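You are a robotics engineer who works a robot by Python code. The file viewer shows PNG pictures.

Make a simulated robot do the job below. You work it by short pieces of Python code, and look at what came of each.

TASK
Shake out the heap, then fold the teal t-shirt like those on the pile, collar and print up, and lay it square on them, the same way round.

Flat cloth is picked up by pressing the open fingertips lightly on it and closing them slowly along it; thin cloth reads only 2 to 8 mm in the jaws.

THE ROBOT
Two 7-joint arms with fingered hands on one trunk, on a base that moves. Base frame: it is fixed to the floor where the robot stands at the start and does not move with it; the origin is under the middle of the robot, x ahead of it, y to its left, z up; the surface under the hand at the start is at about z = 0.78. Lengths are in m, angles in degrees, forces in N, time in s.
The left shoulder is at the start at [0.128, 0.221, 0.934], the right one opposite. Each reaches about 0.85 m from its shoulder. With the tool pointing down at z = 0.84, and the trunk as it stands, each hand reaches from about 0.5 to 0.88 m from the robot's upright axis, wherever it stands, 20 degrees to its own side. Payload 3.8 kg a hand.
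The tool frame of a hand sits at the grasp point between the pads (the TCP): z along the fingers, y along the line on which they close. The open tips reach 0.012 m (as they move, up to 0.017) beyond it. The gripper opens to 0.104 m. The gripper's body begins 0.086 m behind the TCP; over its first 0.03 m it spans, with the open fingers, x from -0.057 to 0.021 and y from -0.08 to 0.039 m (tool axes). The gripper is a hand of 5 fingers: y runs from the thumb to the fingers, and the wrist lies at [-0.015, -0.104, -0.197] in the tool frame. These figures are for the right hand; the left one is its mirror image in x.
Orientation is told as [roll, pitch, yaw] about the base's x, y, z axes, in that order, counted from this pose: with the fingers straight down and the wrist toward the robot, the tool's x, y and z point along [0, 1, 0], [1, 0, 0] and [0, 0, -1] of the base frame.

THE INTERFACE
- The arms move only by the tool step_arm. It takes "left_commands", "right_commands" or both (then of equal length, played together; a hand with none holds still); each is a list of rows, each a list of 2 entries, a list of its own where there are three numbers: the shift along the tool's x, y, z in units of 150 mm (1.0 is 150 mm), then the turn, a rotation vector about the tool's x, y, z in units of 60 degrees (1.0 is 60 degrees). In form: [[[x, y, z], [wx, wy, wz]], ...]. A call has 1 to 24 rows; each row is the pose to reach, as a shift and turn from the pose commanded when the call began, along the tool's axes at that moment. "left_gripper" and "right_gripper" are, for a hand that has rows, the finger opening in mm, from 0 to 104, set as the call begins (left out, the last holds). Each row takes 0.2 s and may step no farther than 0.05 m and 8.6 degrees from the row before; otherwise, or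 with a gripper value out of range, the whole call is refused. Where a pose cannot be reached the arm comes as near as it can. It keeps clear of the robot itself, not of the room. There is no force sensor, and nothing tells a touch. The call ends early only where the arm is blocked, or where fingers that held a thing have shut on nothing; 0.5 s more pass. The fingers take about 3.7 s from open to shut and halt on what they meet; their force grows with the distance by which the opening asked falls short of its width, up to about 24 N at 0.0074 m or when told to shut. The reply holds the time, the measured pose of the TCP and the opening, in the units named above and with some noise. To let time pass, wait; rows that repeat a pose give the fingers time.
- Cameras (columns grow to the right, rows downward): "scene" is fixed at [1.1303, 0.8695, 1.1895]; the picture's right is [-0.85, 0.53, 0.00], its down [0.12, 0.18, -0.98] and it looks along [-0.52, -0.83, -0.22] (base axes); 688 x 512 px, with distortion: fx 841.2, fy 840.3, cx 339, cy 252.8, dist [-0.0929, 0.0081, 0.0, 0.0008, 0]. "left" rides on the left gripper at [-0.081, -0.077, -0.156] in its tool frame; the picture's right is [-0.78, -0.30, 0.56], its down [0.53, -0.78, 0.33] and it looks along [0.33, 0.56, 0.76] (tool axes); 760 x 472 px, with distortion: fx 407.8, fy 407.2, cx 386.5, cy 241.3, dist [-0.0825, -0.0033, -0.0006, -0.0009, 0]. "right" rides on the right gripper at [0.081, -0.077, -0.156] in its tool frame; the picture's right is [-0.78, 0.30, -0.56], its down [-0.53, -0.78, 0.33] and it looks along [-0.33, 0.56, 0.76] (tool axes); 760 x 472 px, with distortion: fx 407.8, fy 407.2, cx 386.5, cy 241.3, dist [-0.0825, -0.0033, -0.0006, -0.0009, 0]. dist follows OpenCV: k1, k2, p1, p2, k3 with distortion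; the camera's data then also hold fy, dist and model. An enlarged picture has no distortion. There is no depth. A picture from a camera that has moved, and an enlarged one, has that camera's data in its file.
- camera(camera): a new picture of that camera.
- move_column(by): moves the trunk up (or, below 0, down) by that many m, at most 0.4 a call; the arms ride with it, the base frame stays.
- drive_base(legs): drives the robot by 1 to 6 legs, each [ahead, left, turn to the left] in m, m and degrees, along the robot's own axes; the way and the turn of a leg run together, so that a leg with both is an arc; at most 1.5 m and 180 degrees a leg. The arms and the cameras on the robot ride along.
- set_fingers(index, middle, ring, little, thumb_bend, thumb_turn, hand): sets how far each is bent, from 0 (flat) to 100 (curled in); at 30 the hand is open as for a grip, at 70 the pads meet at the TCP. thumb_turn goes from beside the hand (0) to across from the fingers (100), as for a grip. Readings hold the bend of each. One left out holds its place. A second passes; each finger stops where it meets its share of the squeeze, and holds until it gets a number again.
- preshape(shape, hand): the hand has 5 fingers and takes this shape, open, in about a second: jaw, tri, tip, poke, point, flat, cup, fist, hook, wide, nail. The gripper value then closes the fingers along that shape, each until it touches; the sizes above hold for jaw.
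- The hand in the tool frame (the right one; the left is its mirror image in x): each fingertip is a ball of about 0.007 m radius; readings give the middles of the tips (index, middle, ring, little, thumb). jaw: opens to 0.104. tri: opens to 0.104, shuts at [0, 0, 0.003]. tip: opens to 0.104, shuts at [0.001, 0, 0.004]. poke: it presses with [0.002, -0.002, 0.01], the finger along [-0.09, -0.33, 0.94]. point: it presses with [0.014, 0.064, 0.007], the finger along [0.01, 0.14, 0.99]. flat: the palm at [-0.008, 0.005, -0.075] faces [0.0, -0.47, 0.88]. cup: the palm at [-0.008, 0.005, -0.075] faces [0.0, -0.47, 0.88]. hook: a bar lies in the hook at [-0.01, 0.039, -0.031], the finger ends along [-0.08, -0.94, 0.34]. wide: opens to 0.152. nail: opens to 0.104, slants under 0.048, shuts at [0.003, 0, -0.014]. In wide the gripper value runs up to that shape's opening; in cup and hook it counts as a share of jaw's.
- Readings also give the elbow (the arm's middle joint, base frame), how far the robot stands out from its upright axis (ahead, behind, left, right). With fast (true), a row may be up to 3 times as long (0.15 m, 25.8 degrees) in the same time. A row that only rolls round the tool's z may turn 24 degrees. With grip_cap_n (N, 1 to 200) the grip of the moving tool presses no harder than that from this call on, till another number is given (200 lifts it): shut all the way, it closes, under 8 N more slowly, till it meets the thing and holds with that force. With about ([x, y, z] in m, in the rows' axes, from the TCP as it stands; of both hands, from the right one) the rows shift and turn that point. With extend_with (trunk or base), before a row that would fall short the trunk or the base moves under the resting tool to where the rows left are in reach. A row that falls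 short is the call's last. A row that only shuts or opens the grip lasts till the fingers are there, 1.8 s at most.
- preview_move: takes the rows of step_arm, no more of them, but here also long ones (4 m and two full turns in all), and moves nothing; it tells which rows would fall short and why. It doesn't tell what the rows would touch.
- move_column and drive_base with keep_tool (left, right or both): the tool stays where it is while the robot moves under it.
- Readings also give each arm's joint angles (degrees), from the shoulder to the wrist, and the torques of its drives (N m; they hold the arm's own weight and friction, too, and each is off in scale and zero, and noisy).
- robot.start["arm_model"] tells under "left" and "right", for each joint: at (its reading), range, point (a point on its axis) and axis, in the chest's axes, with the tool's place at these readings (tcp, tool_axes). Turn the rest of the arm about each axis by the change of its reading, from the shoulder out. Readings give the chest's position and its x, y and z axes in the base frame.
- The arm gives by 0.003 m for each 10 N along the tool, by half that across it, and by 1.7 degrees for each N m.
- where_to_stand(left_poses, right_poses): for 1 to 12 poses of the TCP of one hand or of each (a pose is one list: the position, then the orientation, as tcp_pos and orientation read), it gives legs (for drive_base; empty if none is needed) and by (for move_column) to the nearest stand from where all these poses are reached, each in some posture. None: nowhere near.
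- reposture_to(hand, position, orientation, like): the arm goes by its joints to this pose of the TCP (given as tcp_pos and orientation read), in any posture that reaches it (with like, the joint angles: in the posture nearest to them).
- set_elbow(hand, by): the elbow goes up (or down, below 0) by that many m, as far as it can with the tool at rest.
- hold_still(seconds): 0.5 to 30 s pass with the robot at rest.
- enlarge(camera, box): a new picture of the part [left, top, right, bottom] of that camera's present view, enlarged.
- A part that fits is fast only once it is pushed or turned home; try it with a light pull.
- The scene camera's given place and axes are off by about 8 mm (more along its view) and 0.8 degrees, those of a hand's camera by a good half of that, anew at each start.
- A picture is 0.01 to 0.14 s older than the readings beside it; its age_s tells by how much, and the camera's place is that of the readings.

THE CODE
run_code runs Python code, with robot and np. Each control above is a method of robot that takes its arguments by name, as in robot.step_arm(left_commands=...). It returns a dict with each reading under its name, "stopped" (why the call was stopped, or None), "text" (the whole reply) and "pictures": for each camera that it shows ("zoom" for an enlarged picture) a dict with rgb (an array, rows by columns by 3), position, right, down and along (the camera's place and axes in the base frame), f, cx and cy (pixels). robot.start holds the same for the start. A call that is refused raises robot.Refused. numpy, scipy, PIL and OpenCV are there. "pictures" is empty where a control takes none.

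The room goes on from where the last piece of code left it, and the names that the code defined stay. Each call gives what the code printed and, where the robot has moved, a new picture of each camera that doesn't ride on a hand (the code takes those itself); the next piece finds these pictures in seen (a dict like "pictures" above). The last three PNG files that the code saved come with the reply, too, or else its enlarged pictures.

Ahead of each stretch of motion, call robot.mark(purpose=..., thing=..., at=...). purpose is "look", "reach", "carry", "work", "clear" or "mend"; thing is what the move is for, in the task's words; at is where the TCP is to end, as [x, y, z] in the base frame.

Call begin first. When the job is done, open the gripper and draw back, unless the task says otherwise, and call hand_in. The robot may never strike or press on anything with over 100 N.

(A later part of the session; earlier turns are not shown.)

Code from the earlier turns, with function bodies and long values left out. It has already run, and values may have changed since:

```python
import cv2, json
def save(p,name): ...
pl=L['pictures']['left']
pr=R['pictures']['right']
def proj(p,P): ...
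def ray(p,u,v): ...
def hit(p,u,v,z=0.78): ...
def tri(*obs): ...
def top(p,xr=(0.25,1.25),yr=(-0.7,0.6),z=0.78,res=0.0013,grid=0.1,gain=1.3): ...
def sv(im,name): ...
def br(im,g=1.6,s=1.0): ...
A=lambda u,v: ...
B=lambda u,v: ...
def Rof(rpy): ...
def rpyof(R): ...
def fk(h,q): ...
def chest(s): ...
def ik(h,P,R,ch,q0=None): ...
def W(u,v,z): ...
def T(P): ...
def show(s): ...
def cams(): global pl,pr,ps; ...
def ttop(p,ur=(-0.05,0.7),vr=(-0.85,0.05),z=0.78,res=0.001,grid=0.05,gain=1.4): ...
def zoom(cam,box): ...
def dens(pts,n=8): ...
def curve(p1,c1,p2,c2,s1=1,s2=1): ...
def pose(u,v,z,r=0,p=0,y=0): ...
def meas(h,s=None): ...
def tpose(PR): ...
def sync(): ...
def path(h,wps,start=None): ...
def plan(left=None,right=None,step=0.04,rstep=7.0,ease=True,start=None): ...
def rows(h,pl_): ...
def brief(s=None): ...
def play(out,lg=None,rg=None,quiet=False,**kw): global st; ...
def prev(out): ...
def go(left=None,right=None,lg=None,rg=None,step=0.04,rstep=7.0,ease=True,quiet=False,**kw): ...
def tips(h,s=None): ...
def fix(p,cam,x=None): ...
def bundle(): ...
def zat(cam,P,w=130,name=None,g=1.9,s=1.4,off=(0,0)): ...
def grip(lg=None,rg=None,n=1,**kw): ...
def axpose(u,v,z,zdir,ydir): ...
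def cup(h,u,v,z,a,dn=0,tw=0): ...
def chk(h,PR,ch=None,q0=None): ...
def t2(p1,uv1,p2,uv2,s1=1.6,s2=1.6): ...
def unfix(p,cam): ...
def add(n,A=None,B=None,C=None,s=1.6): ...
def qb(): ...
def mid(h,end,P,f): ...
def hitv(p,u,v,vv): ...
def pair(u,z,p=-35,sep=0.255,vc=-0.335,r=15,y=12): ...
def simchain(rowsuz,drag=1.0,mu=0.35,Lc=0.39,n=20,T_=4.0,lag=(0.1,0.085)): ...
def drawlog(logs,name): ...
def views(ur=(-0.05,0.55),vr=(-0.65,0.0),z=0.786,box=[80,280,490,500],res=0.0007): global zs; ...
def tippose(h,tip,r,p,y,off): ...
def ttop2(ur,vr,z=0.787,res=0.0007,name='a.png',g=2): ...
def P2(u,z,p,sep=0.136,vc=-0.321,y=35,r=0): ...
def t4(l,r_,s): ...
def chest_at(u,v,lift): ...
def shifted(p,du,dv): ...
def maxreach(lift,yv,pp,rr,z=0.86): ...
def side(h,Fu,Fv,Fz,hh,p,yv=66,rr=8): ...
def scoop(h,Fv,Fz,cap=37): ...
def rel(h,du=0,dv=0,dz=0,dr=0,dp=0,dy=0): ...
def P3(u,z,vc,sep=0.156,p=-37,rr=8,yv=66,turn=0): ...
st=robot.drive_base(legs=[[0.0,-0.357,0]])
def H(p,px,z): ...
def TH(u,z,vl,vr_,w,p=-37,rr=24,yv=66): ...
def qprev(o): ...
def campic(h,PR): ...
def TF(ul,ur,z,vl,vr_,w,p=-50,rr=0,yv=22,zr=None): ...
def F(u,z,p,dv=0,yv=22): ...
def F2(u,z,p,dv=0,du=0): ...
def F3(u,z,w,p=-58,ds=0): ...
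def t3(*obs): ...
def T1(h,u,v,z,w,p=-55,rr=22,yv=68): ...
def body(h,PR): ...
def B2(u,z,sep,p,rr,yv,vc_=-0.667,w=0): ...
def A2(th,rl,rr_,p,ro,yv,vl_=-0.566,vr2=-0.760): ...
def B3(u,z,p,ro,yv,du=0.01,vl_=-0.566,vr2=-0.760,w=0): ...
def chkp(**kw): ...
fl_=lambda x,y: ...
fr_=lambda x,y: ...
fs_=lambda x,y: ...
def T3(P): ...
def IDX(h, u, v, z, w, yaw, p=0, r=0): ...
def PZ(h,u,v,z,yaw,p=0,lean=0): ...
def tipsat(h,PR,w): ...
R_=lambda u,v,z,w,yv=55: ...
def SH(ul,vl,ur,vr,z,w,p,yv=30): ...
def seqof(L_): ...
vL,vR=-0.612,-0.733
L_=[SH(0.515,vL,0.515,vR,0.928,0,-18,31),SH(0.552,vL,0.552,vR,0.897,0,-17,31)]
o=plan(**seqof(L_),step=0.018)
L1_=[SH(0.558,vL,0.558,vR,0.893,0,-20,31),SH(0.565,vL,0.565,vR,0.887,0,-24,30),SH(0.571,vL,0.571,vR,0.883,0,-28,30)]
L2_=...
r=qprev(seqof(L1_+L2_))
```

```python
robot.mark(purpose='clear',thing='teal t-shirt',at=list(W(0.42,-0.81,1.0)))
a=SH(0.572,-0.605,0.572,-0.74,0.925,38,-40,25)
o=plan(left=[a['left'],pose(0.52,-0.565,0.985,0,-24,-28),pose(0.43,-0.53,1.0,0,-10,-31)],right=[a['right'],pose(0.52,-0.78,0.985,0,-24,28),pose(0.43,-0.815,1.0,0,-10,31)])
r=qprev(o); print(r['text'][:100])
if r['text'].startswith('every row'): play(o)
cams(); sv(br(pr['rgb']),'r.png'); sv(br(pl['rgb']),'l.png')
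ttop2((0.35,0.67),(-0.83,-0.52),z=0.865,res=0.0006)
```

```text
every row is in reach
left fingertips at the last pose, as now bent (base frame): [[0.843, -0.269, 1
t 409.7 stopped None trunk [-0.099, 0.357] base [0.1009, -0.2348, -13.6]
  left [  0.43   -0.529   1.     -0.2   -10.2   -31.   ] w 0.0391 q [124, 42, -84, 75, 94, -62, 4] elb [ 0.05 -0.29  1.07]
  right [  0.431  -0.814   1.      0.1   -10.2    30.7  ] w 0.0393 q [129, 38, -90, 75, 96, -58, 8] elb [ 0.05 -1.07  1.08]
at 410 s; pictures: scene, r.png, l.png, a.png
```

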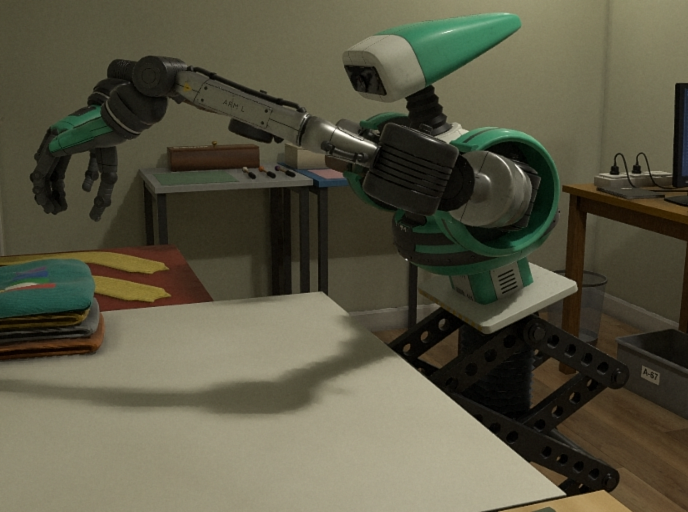

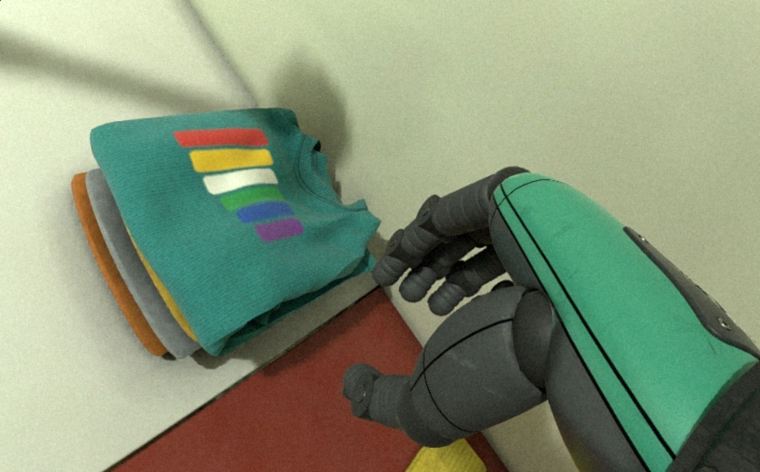

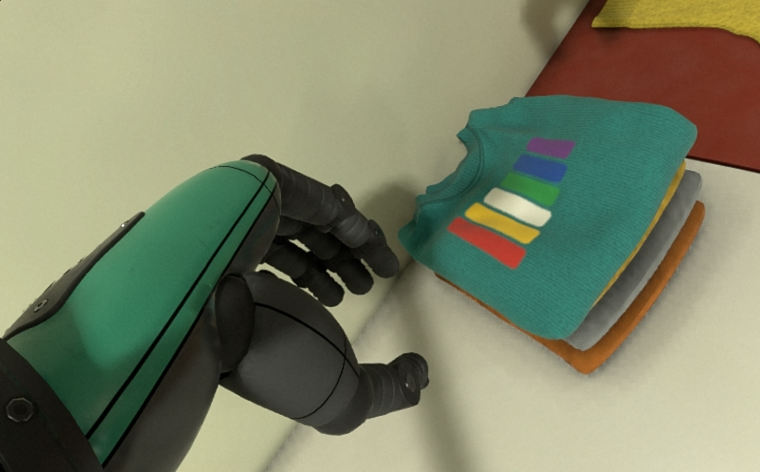

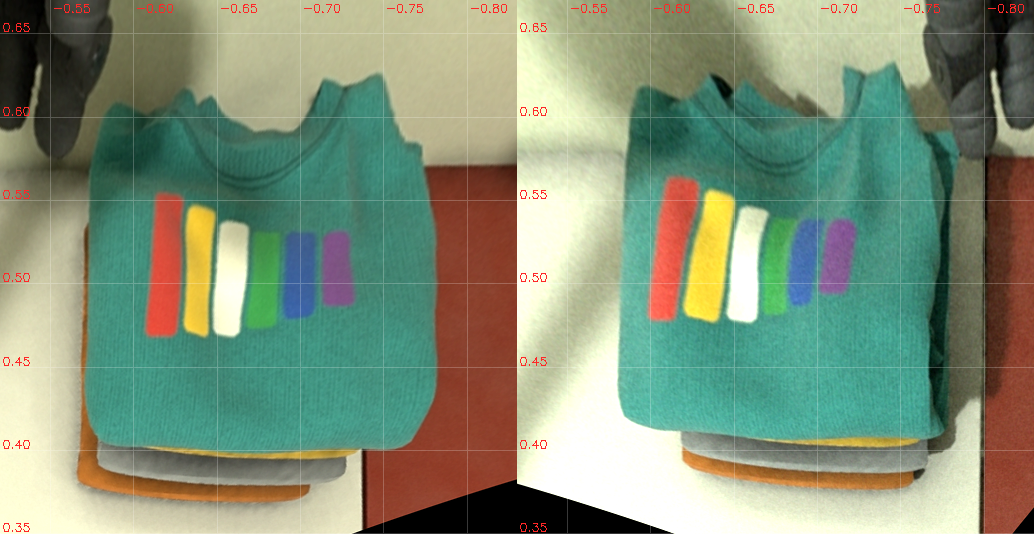

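```python
z1=zoom('right',[60,90,400,380]); z2=zoom('left',[385,80,725,385]); z3=zoom('scene',[0,240,140,370])
sv(br(z1['rgb']),'r.png'); sv(br(z2['rgb']),'l.png'); sv(br(z3['rgb']),'s.png')
def cent(p,lo,hi):
    hsv=cv2.cvtColor(p['rgb'],cv2.COLOR_RGB2HSV)
    m=cv2.inRange(hsv,np.array(lo),np.array(hi))
    n,lab,stt,cen=cv2.connectedComponentsWithStats(m)
    return [(int(stt[i,4]),np.round(cen[i],1).tolist()) for i in range(1,n) if stt[i,4]>150]
for nm,lo,hi in [('purple',(125,60,30),(165,255,255)),('blue',(105,100,30),(122,255,255)),('green',(52,110,30),(72,255,255))]:
    a=cent(z1,lo,hi); b=cent(z2,lo,hi); c=cent(z3,lo,hi); print(nm,a,b,c)
    if a and b: print('  ',t3((z1,max(a)[1]),(z2,max(b)[1])))
```

```text
purple [(1704, [472.9, 228.5])] [(1409, [355.3, 114.2])] [(211, [227.3, 114.6])]
   (array([ 0.509, -0.717,  0.866]), array([0.003, 0.003]))
blue [(1616, [448.6, 201.2])] [(1739, [340.4, 144.5])] [(1651, [204.6, 136.2])]
   (array([ 0.508, -0.696,  0.864]), array([0.003, 0.003]))
green [(1952, [428.8, 179.1])] [(2064, [325.5, 174.2])] [(2101, [195.6, 159.9])]
   (array([ 0.509, -0.678,  0.858]), array([0.003, 0.003]))
at 410 s; pictures: r.png, l.png, s.png
```

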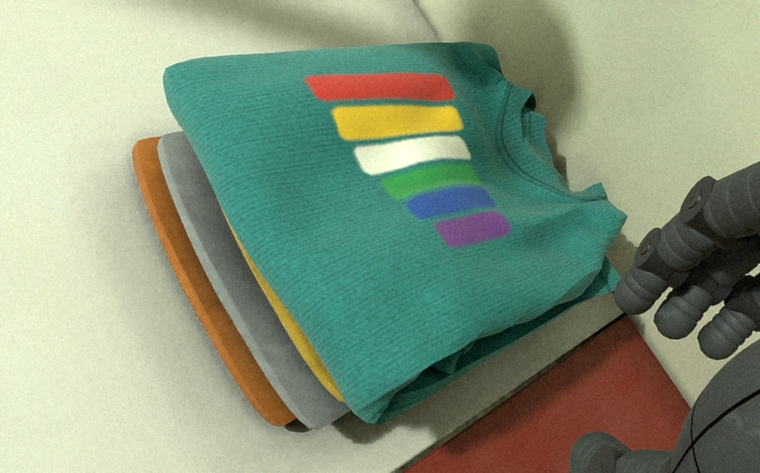

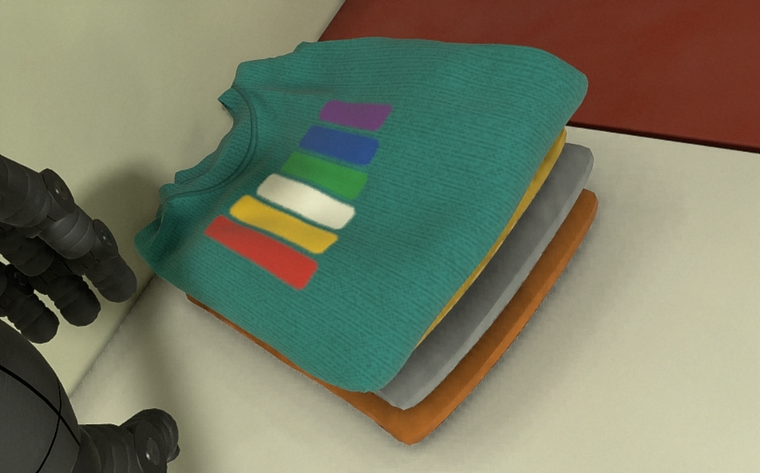

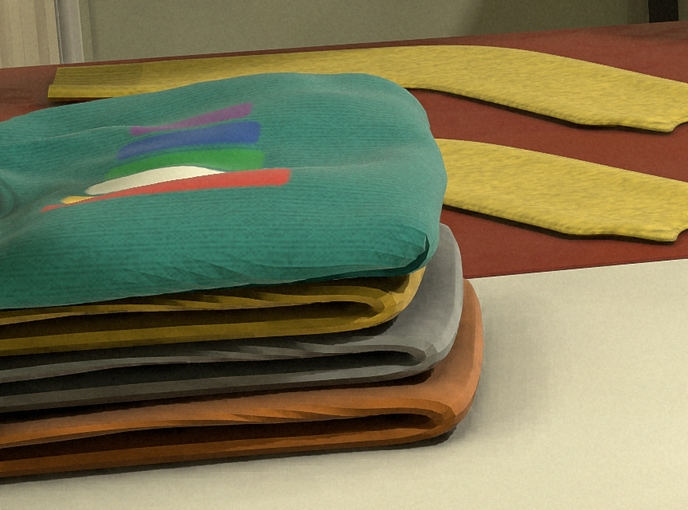

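```python
print('purple near end',t3((z1,(443,237)),(z3,(252,108))), 'red near end',t3((z1,(312,88)),(z3,(290,177))),'red far',t3((z1,(450,88)),(z3,(45,210))))
for v_ in (-0.72,-0.74,-0.755): print('top silhouette',v_,np.round(hitv(z3,285,72,v_),3))
print('left edge', [np.round(hitv(z3,x,y,-0.578),3) for x,y in [(200,293),(200,300),(200,465)]])
print('scene fold ends',[np.round(hitv(z3,x,y,-0.578),3) for x,y in [(430,250),(408,305),(432,355),(455,420)]])
ttop2((0.35,0.67),(-0.83,-0.52),z=0.852,res=0.0006)
```

```text
purple near end (array([ 0.488, -0.719,  0.88 ]), array([0.004, 0.004])) red near end (array([ 0.475, -0.618,  0.876]), array([0.003, 0.003])) red far (array([ 0.562, -0.627,  0.868]), array([0.003, 0.003]))
top silhouette -0.72 [ 0.478 -0.72   0.896]
top silhouette -0.74 [ 0.479 -0.74   0.892]
top silhouette -0.755 [ 0.479 -0.755  0.888]
left edge [array([ 0.511, -0.578,  0.847]), array([ 0.512, -0.578,  0.845]), array([ 0.516, -0.578,  0.782])]
scene fold ends [array([ 0.431, -0.578,  0.856]), array([ 0.44 , -0.578,  0.836]), array([ 0.433, -0.578,  0.816]), array([ 0.426, -0.578,  0.79 ])]
at 410 s; pictures: a.png
```

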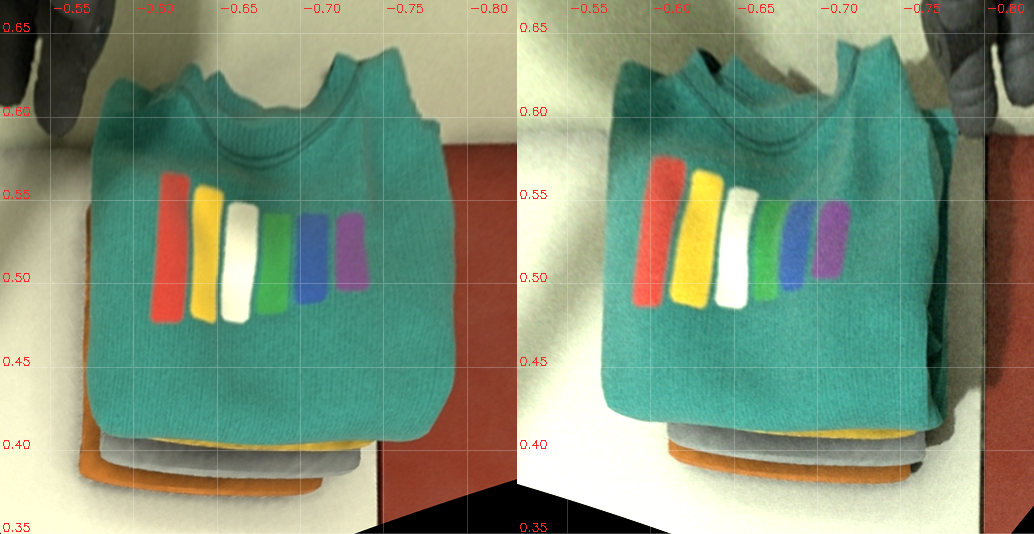

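```python
robot.mark(purpose='work',thing='teal t-shirt, pat flat',at=list(W(0.445,-0.715,0.812)))
r=robot.preshape(shape='flat',hand='right'); print(r['right_fingertips'])
ft=np.array(r['right_fingertips'])
for p_ in (-28,-31):
    g=pose(0.445,-0.712,0.812,0,p_,8)
    print(p_,[T3(g[0]+g[1]@x).tolist() for x in ft],'palm',T3(g[0]+g[1]@np.array([-0.008,0.005,-0.075])),body('right',g))
    print(qprev({'right':[pose(0.44,-0.73,0.87,0,p_,10),g]})['text'][:120])
```

```text
[[0.0105, 0.0918, -0.0205], [-0.0106, 0.0985, -0.012], [-0.031, 0.0899, -0.0169], [-0.0531, 0.0693, -0.0282], [0.0476, 0.0525, -0.0443]]
-28 [[0.514, -0.692, 0.873], [0.527, -0.711, 0.869], [0.52, -0.733, 0.869], [0.5, -0.758, 0.869], [0.464, -0.661, 0.876]] palm [ 0.416 -0.724  0.881] {'cam': [0.294, -0.651, 0.914], 'wrist': [0.265, -0.753, 0.937], 'heel': [0.329, -0.728, 0.863]}
every row is in reach
right fingertips at the last pose, as now bent (base frame): [[0.872, -0.423, 0.873], [0.881, -0.4
-31 [[0.511, -0.692, 0.877], [0.524, -0.712, 0.873], [0.517, -0.733, 0.873], [0.497, -0.758, 0.872], [0.46, -0.662, 0.877]] palm [ 0.412 -0.725  0.879] {'cam': [0.289, -0.652, 0.906], 'wrist': [0.258, -0.753, 0.927], 'heel': [0.326, -0.729, 0.857]}
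every row is in reach
right fingertips at the last pose, as now bent (base frame): [[0.869, -0.423, 0.876], [0.878, -0.4
at 411 s; pictures: scene
```

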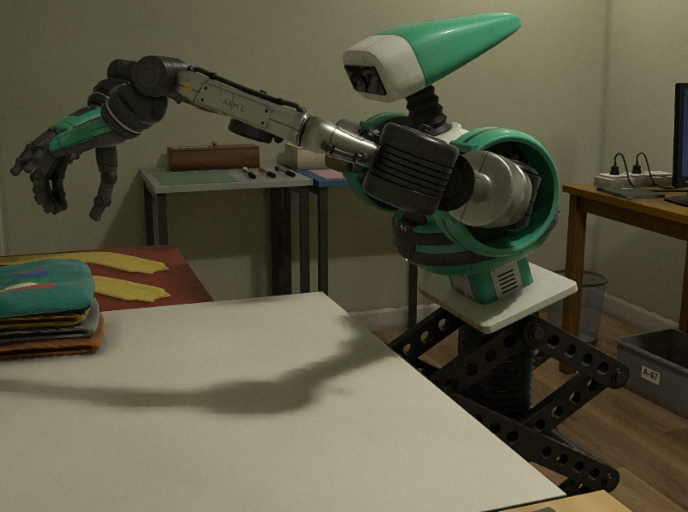

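```python
g=pose(0.447,-0.708,0.818,0,-29,6)
o=plan(right=[pose(0.44,-0.76,0.93,0,-21,16),pose(0.447,-0.708,0.865,0,-29,6)],step=0.04)
dn=[pose(0.447,-0.708,z_,0,-29,6) for z_ in (0.848,0.836,0.827,0.821,0.818)]
o={'right':o['right']+dn}
r=qprev(o); print(r['text'][:100])
if r['text'].startswith('every row'):
    play(o)
    z3=zoom('scene',[0,230,180,380]); sv(br(z3['rgb']),'s0.png')
    robot.mark(purpose='clear',thing='teal t-shirt',at=list(W(0.41,-0.815,1.0)))
    o=plan(right=[pose(0.447,-0.708,0.835,0,-29,6),pose(0.447,-0.712,0.88,0,-28,7),pose(0.41,-0.815,1.0,0,-10,31)],step=0.035)
    play(o)
    cams(); z3=zoom('scene',[0,230,180,380]); sv(br(z3['rgb']),'s.png')
    ttop2((0.35,0.67),(-0.83,-0.52),z=0.865,res=0.0006)
```

```text
every row is in reach
right fingertips at the last pose, as now bent (base frame): [[0.874, -0.422, 
t 413.2 stopped None trunk [-0.099, 0.357] base [0.1009, -0.2348, -13.6]
  left [  0.431  -0.529   1.     -0.2   -10.2   -31.   ] w 0.0391 q [124, 42, -84, 75, 94, -62, 4] elb [ 0.05 -0.29  1.07]
  right [  0.448  -0.707   0.818   0.1   -28.9     5.9  ] w 0.0 q [114, 26, -105, 91, 24, -55, 90] elb [ 0.1  -1.02  1.02]
t 415.4 stopped None trunk [-0.099, 0.357] base [0.1008, -0.2348, -13.6]
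  left [  0.431  -0.529   1.     -0.2   -10.2   -31.   ] w 0.0391 q [124, 42, -84, 75, 94, -62, 4] elb [ 0.05 -0.29  1.07]
  right [  0.41   -0.815   1.      0.    -10.     30.9  ] w 0.0 q [130, 41, -92, 81, 95, -58, 11] elb [ 0.04 -1.08  1.09]
at 415 s; pictures: scene, s0.png, s.png, a.png
```

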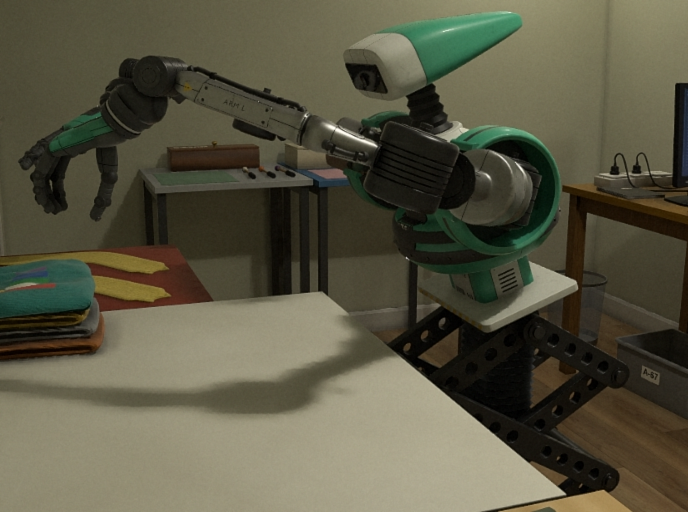

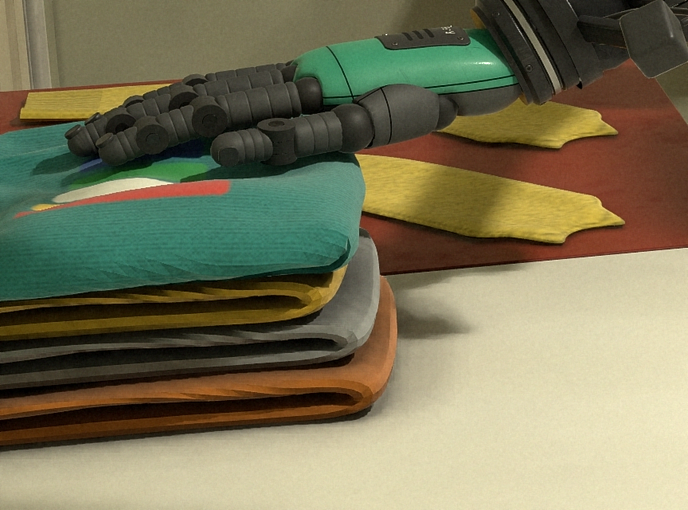

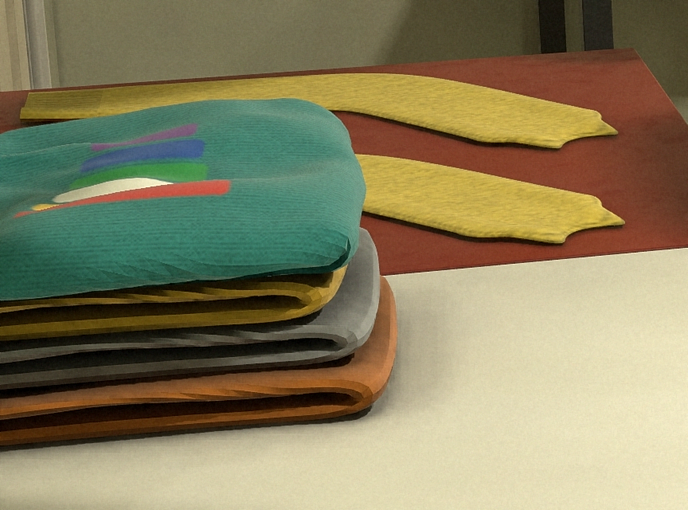

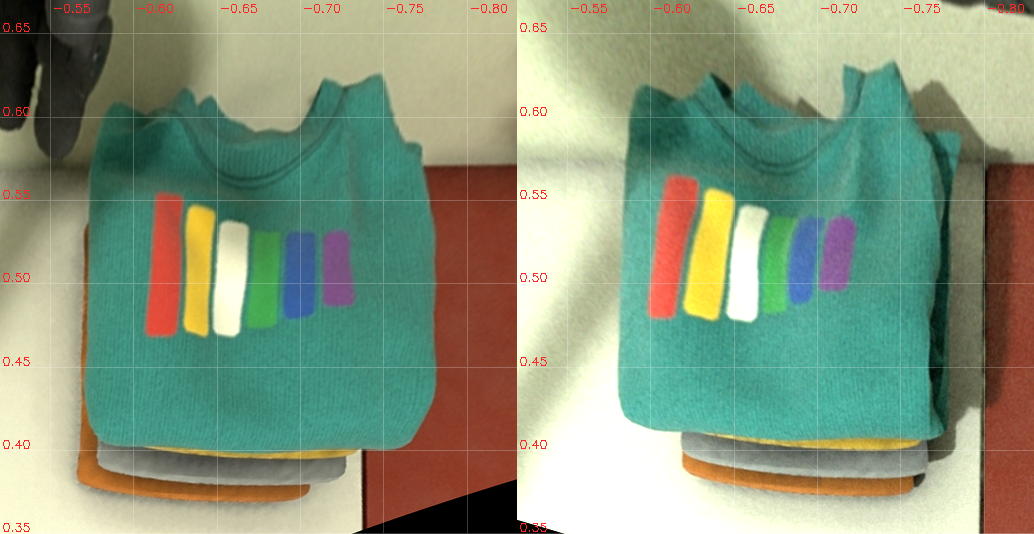

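```python
robot.mark(purpose='clear',thing='teal t-shirt',at=list(W(0.30,-0.83,1.03)))
r=robot.preshape(shape='jaw',hand='right')
o=plan(left=[pose(0.30,-0.50,1.03,0,-14,-26)],right=[pose(0.30,-0.84,1.03,0,-14,26)],step=0.025)
r=qprev(o); print(r['text'][:100])
if r['text'].startswith('every row'): play(o,lg=104,rg=104)
r=robot.hold_still(seconds=1.0); print(r['left_width'],r['right_width'],r['right_shape'])
cams(); sv(br(pr['rgb']),'r.png'); sv(br(pl['rgb']),'l.png')
```

```text
every row is in reach
left fingertips at the last pose, as now bent (base frame): [[0.726, -0.208, 1
t 418.3 stopped None trunk [-0.099, 0.357] base [0.1009, -0.2348, -13.6]
  left [  0.3    -0.499   1.03    0.1   -13.9   -26.   ] w 0.1037 q [132, 66, -82, 110, 90, -66, 23] elb [-0.04 -0.21  1.06]
  right [  0.301  -0.839   1.03   -0.2   -13.9    26.1  ] w 0.095 q [140, 60, -92, 110, 90, -62, 30] elb [-0.03 -1.15  1.09]
0.1037 0.095 jaw
at 420 s; pictures: scene, r.png, l.png
```

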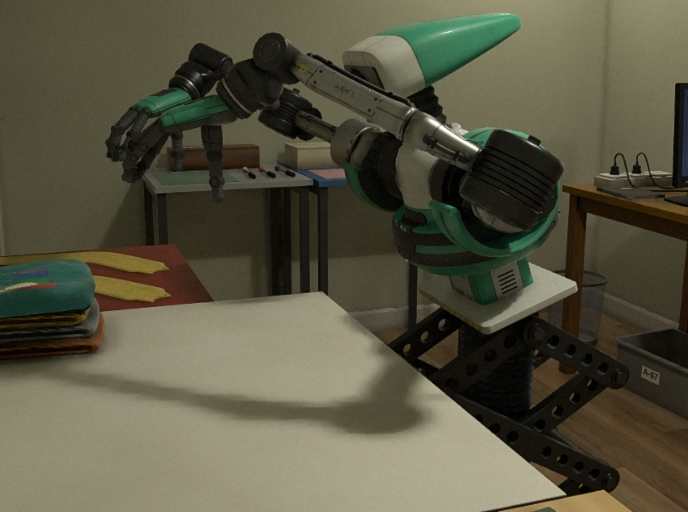

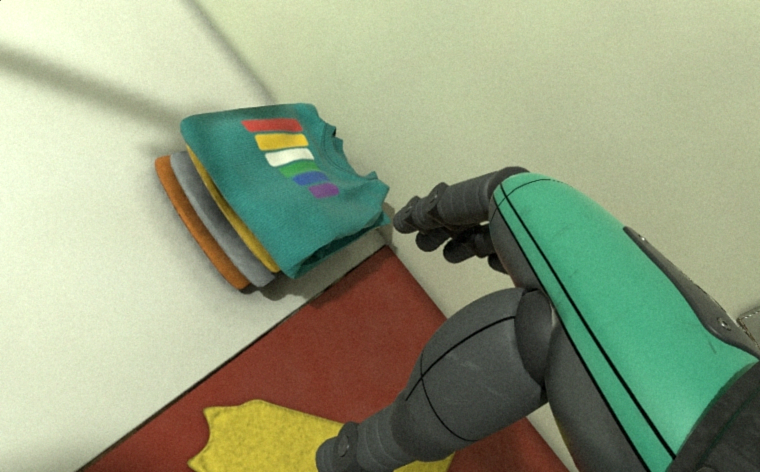

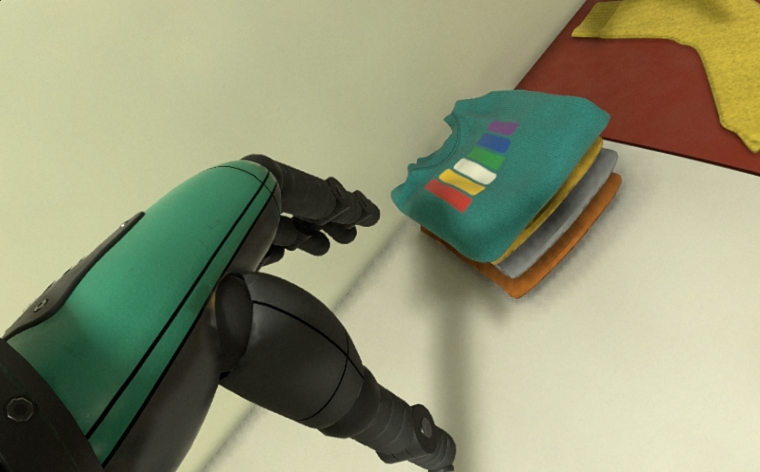

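Request:
hand_in()

```text
Handed in.
```

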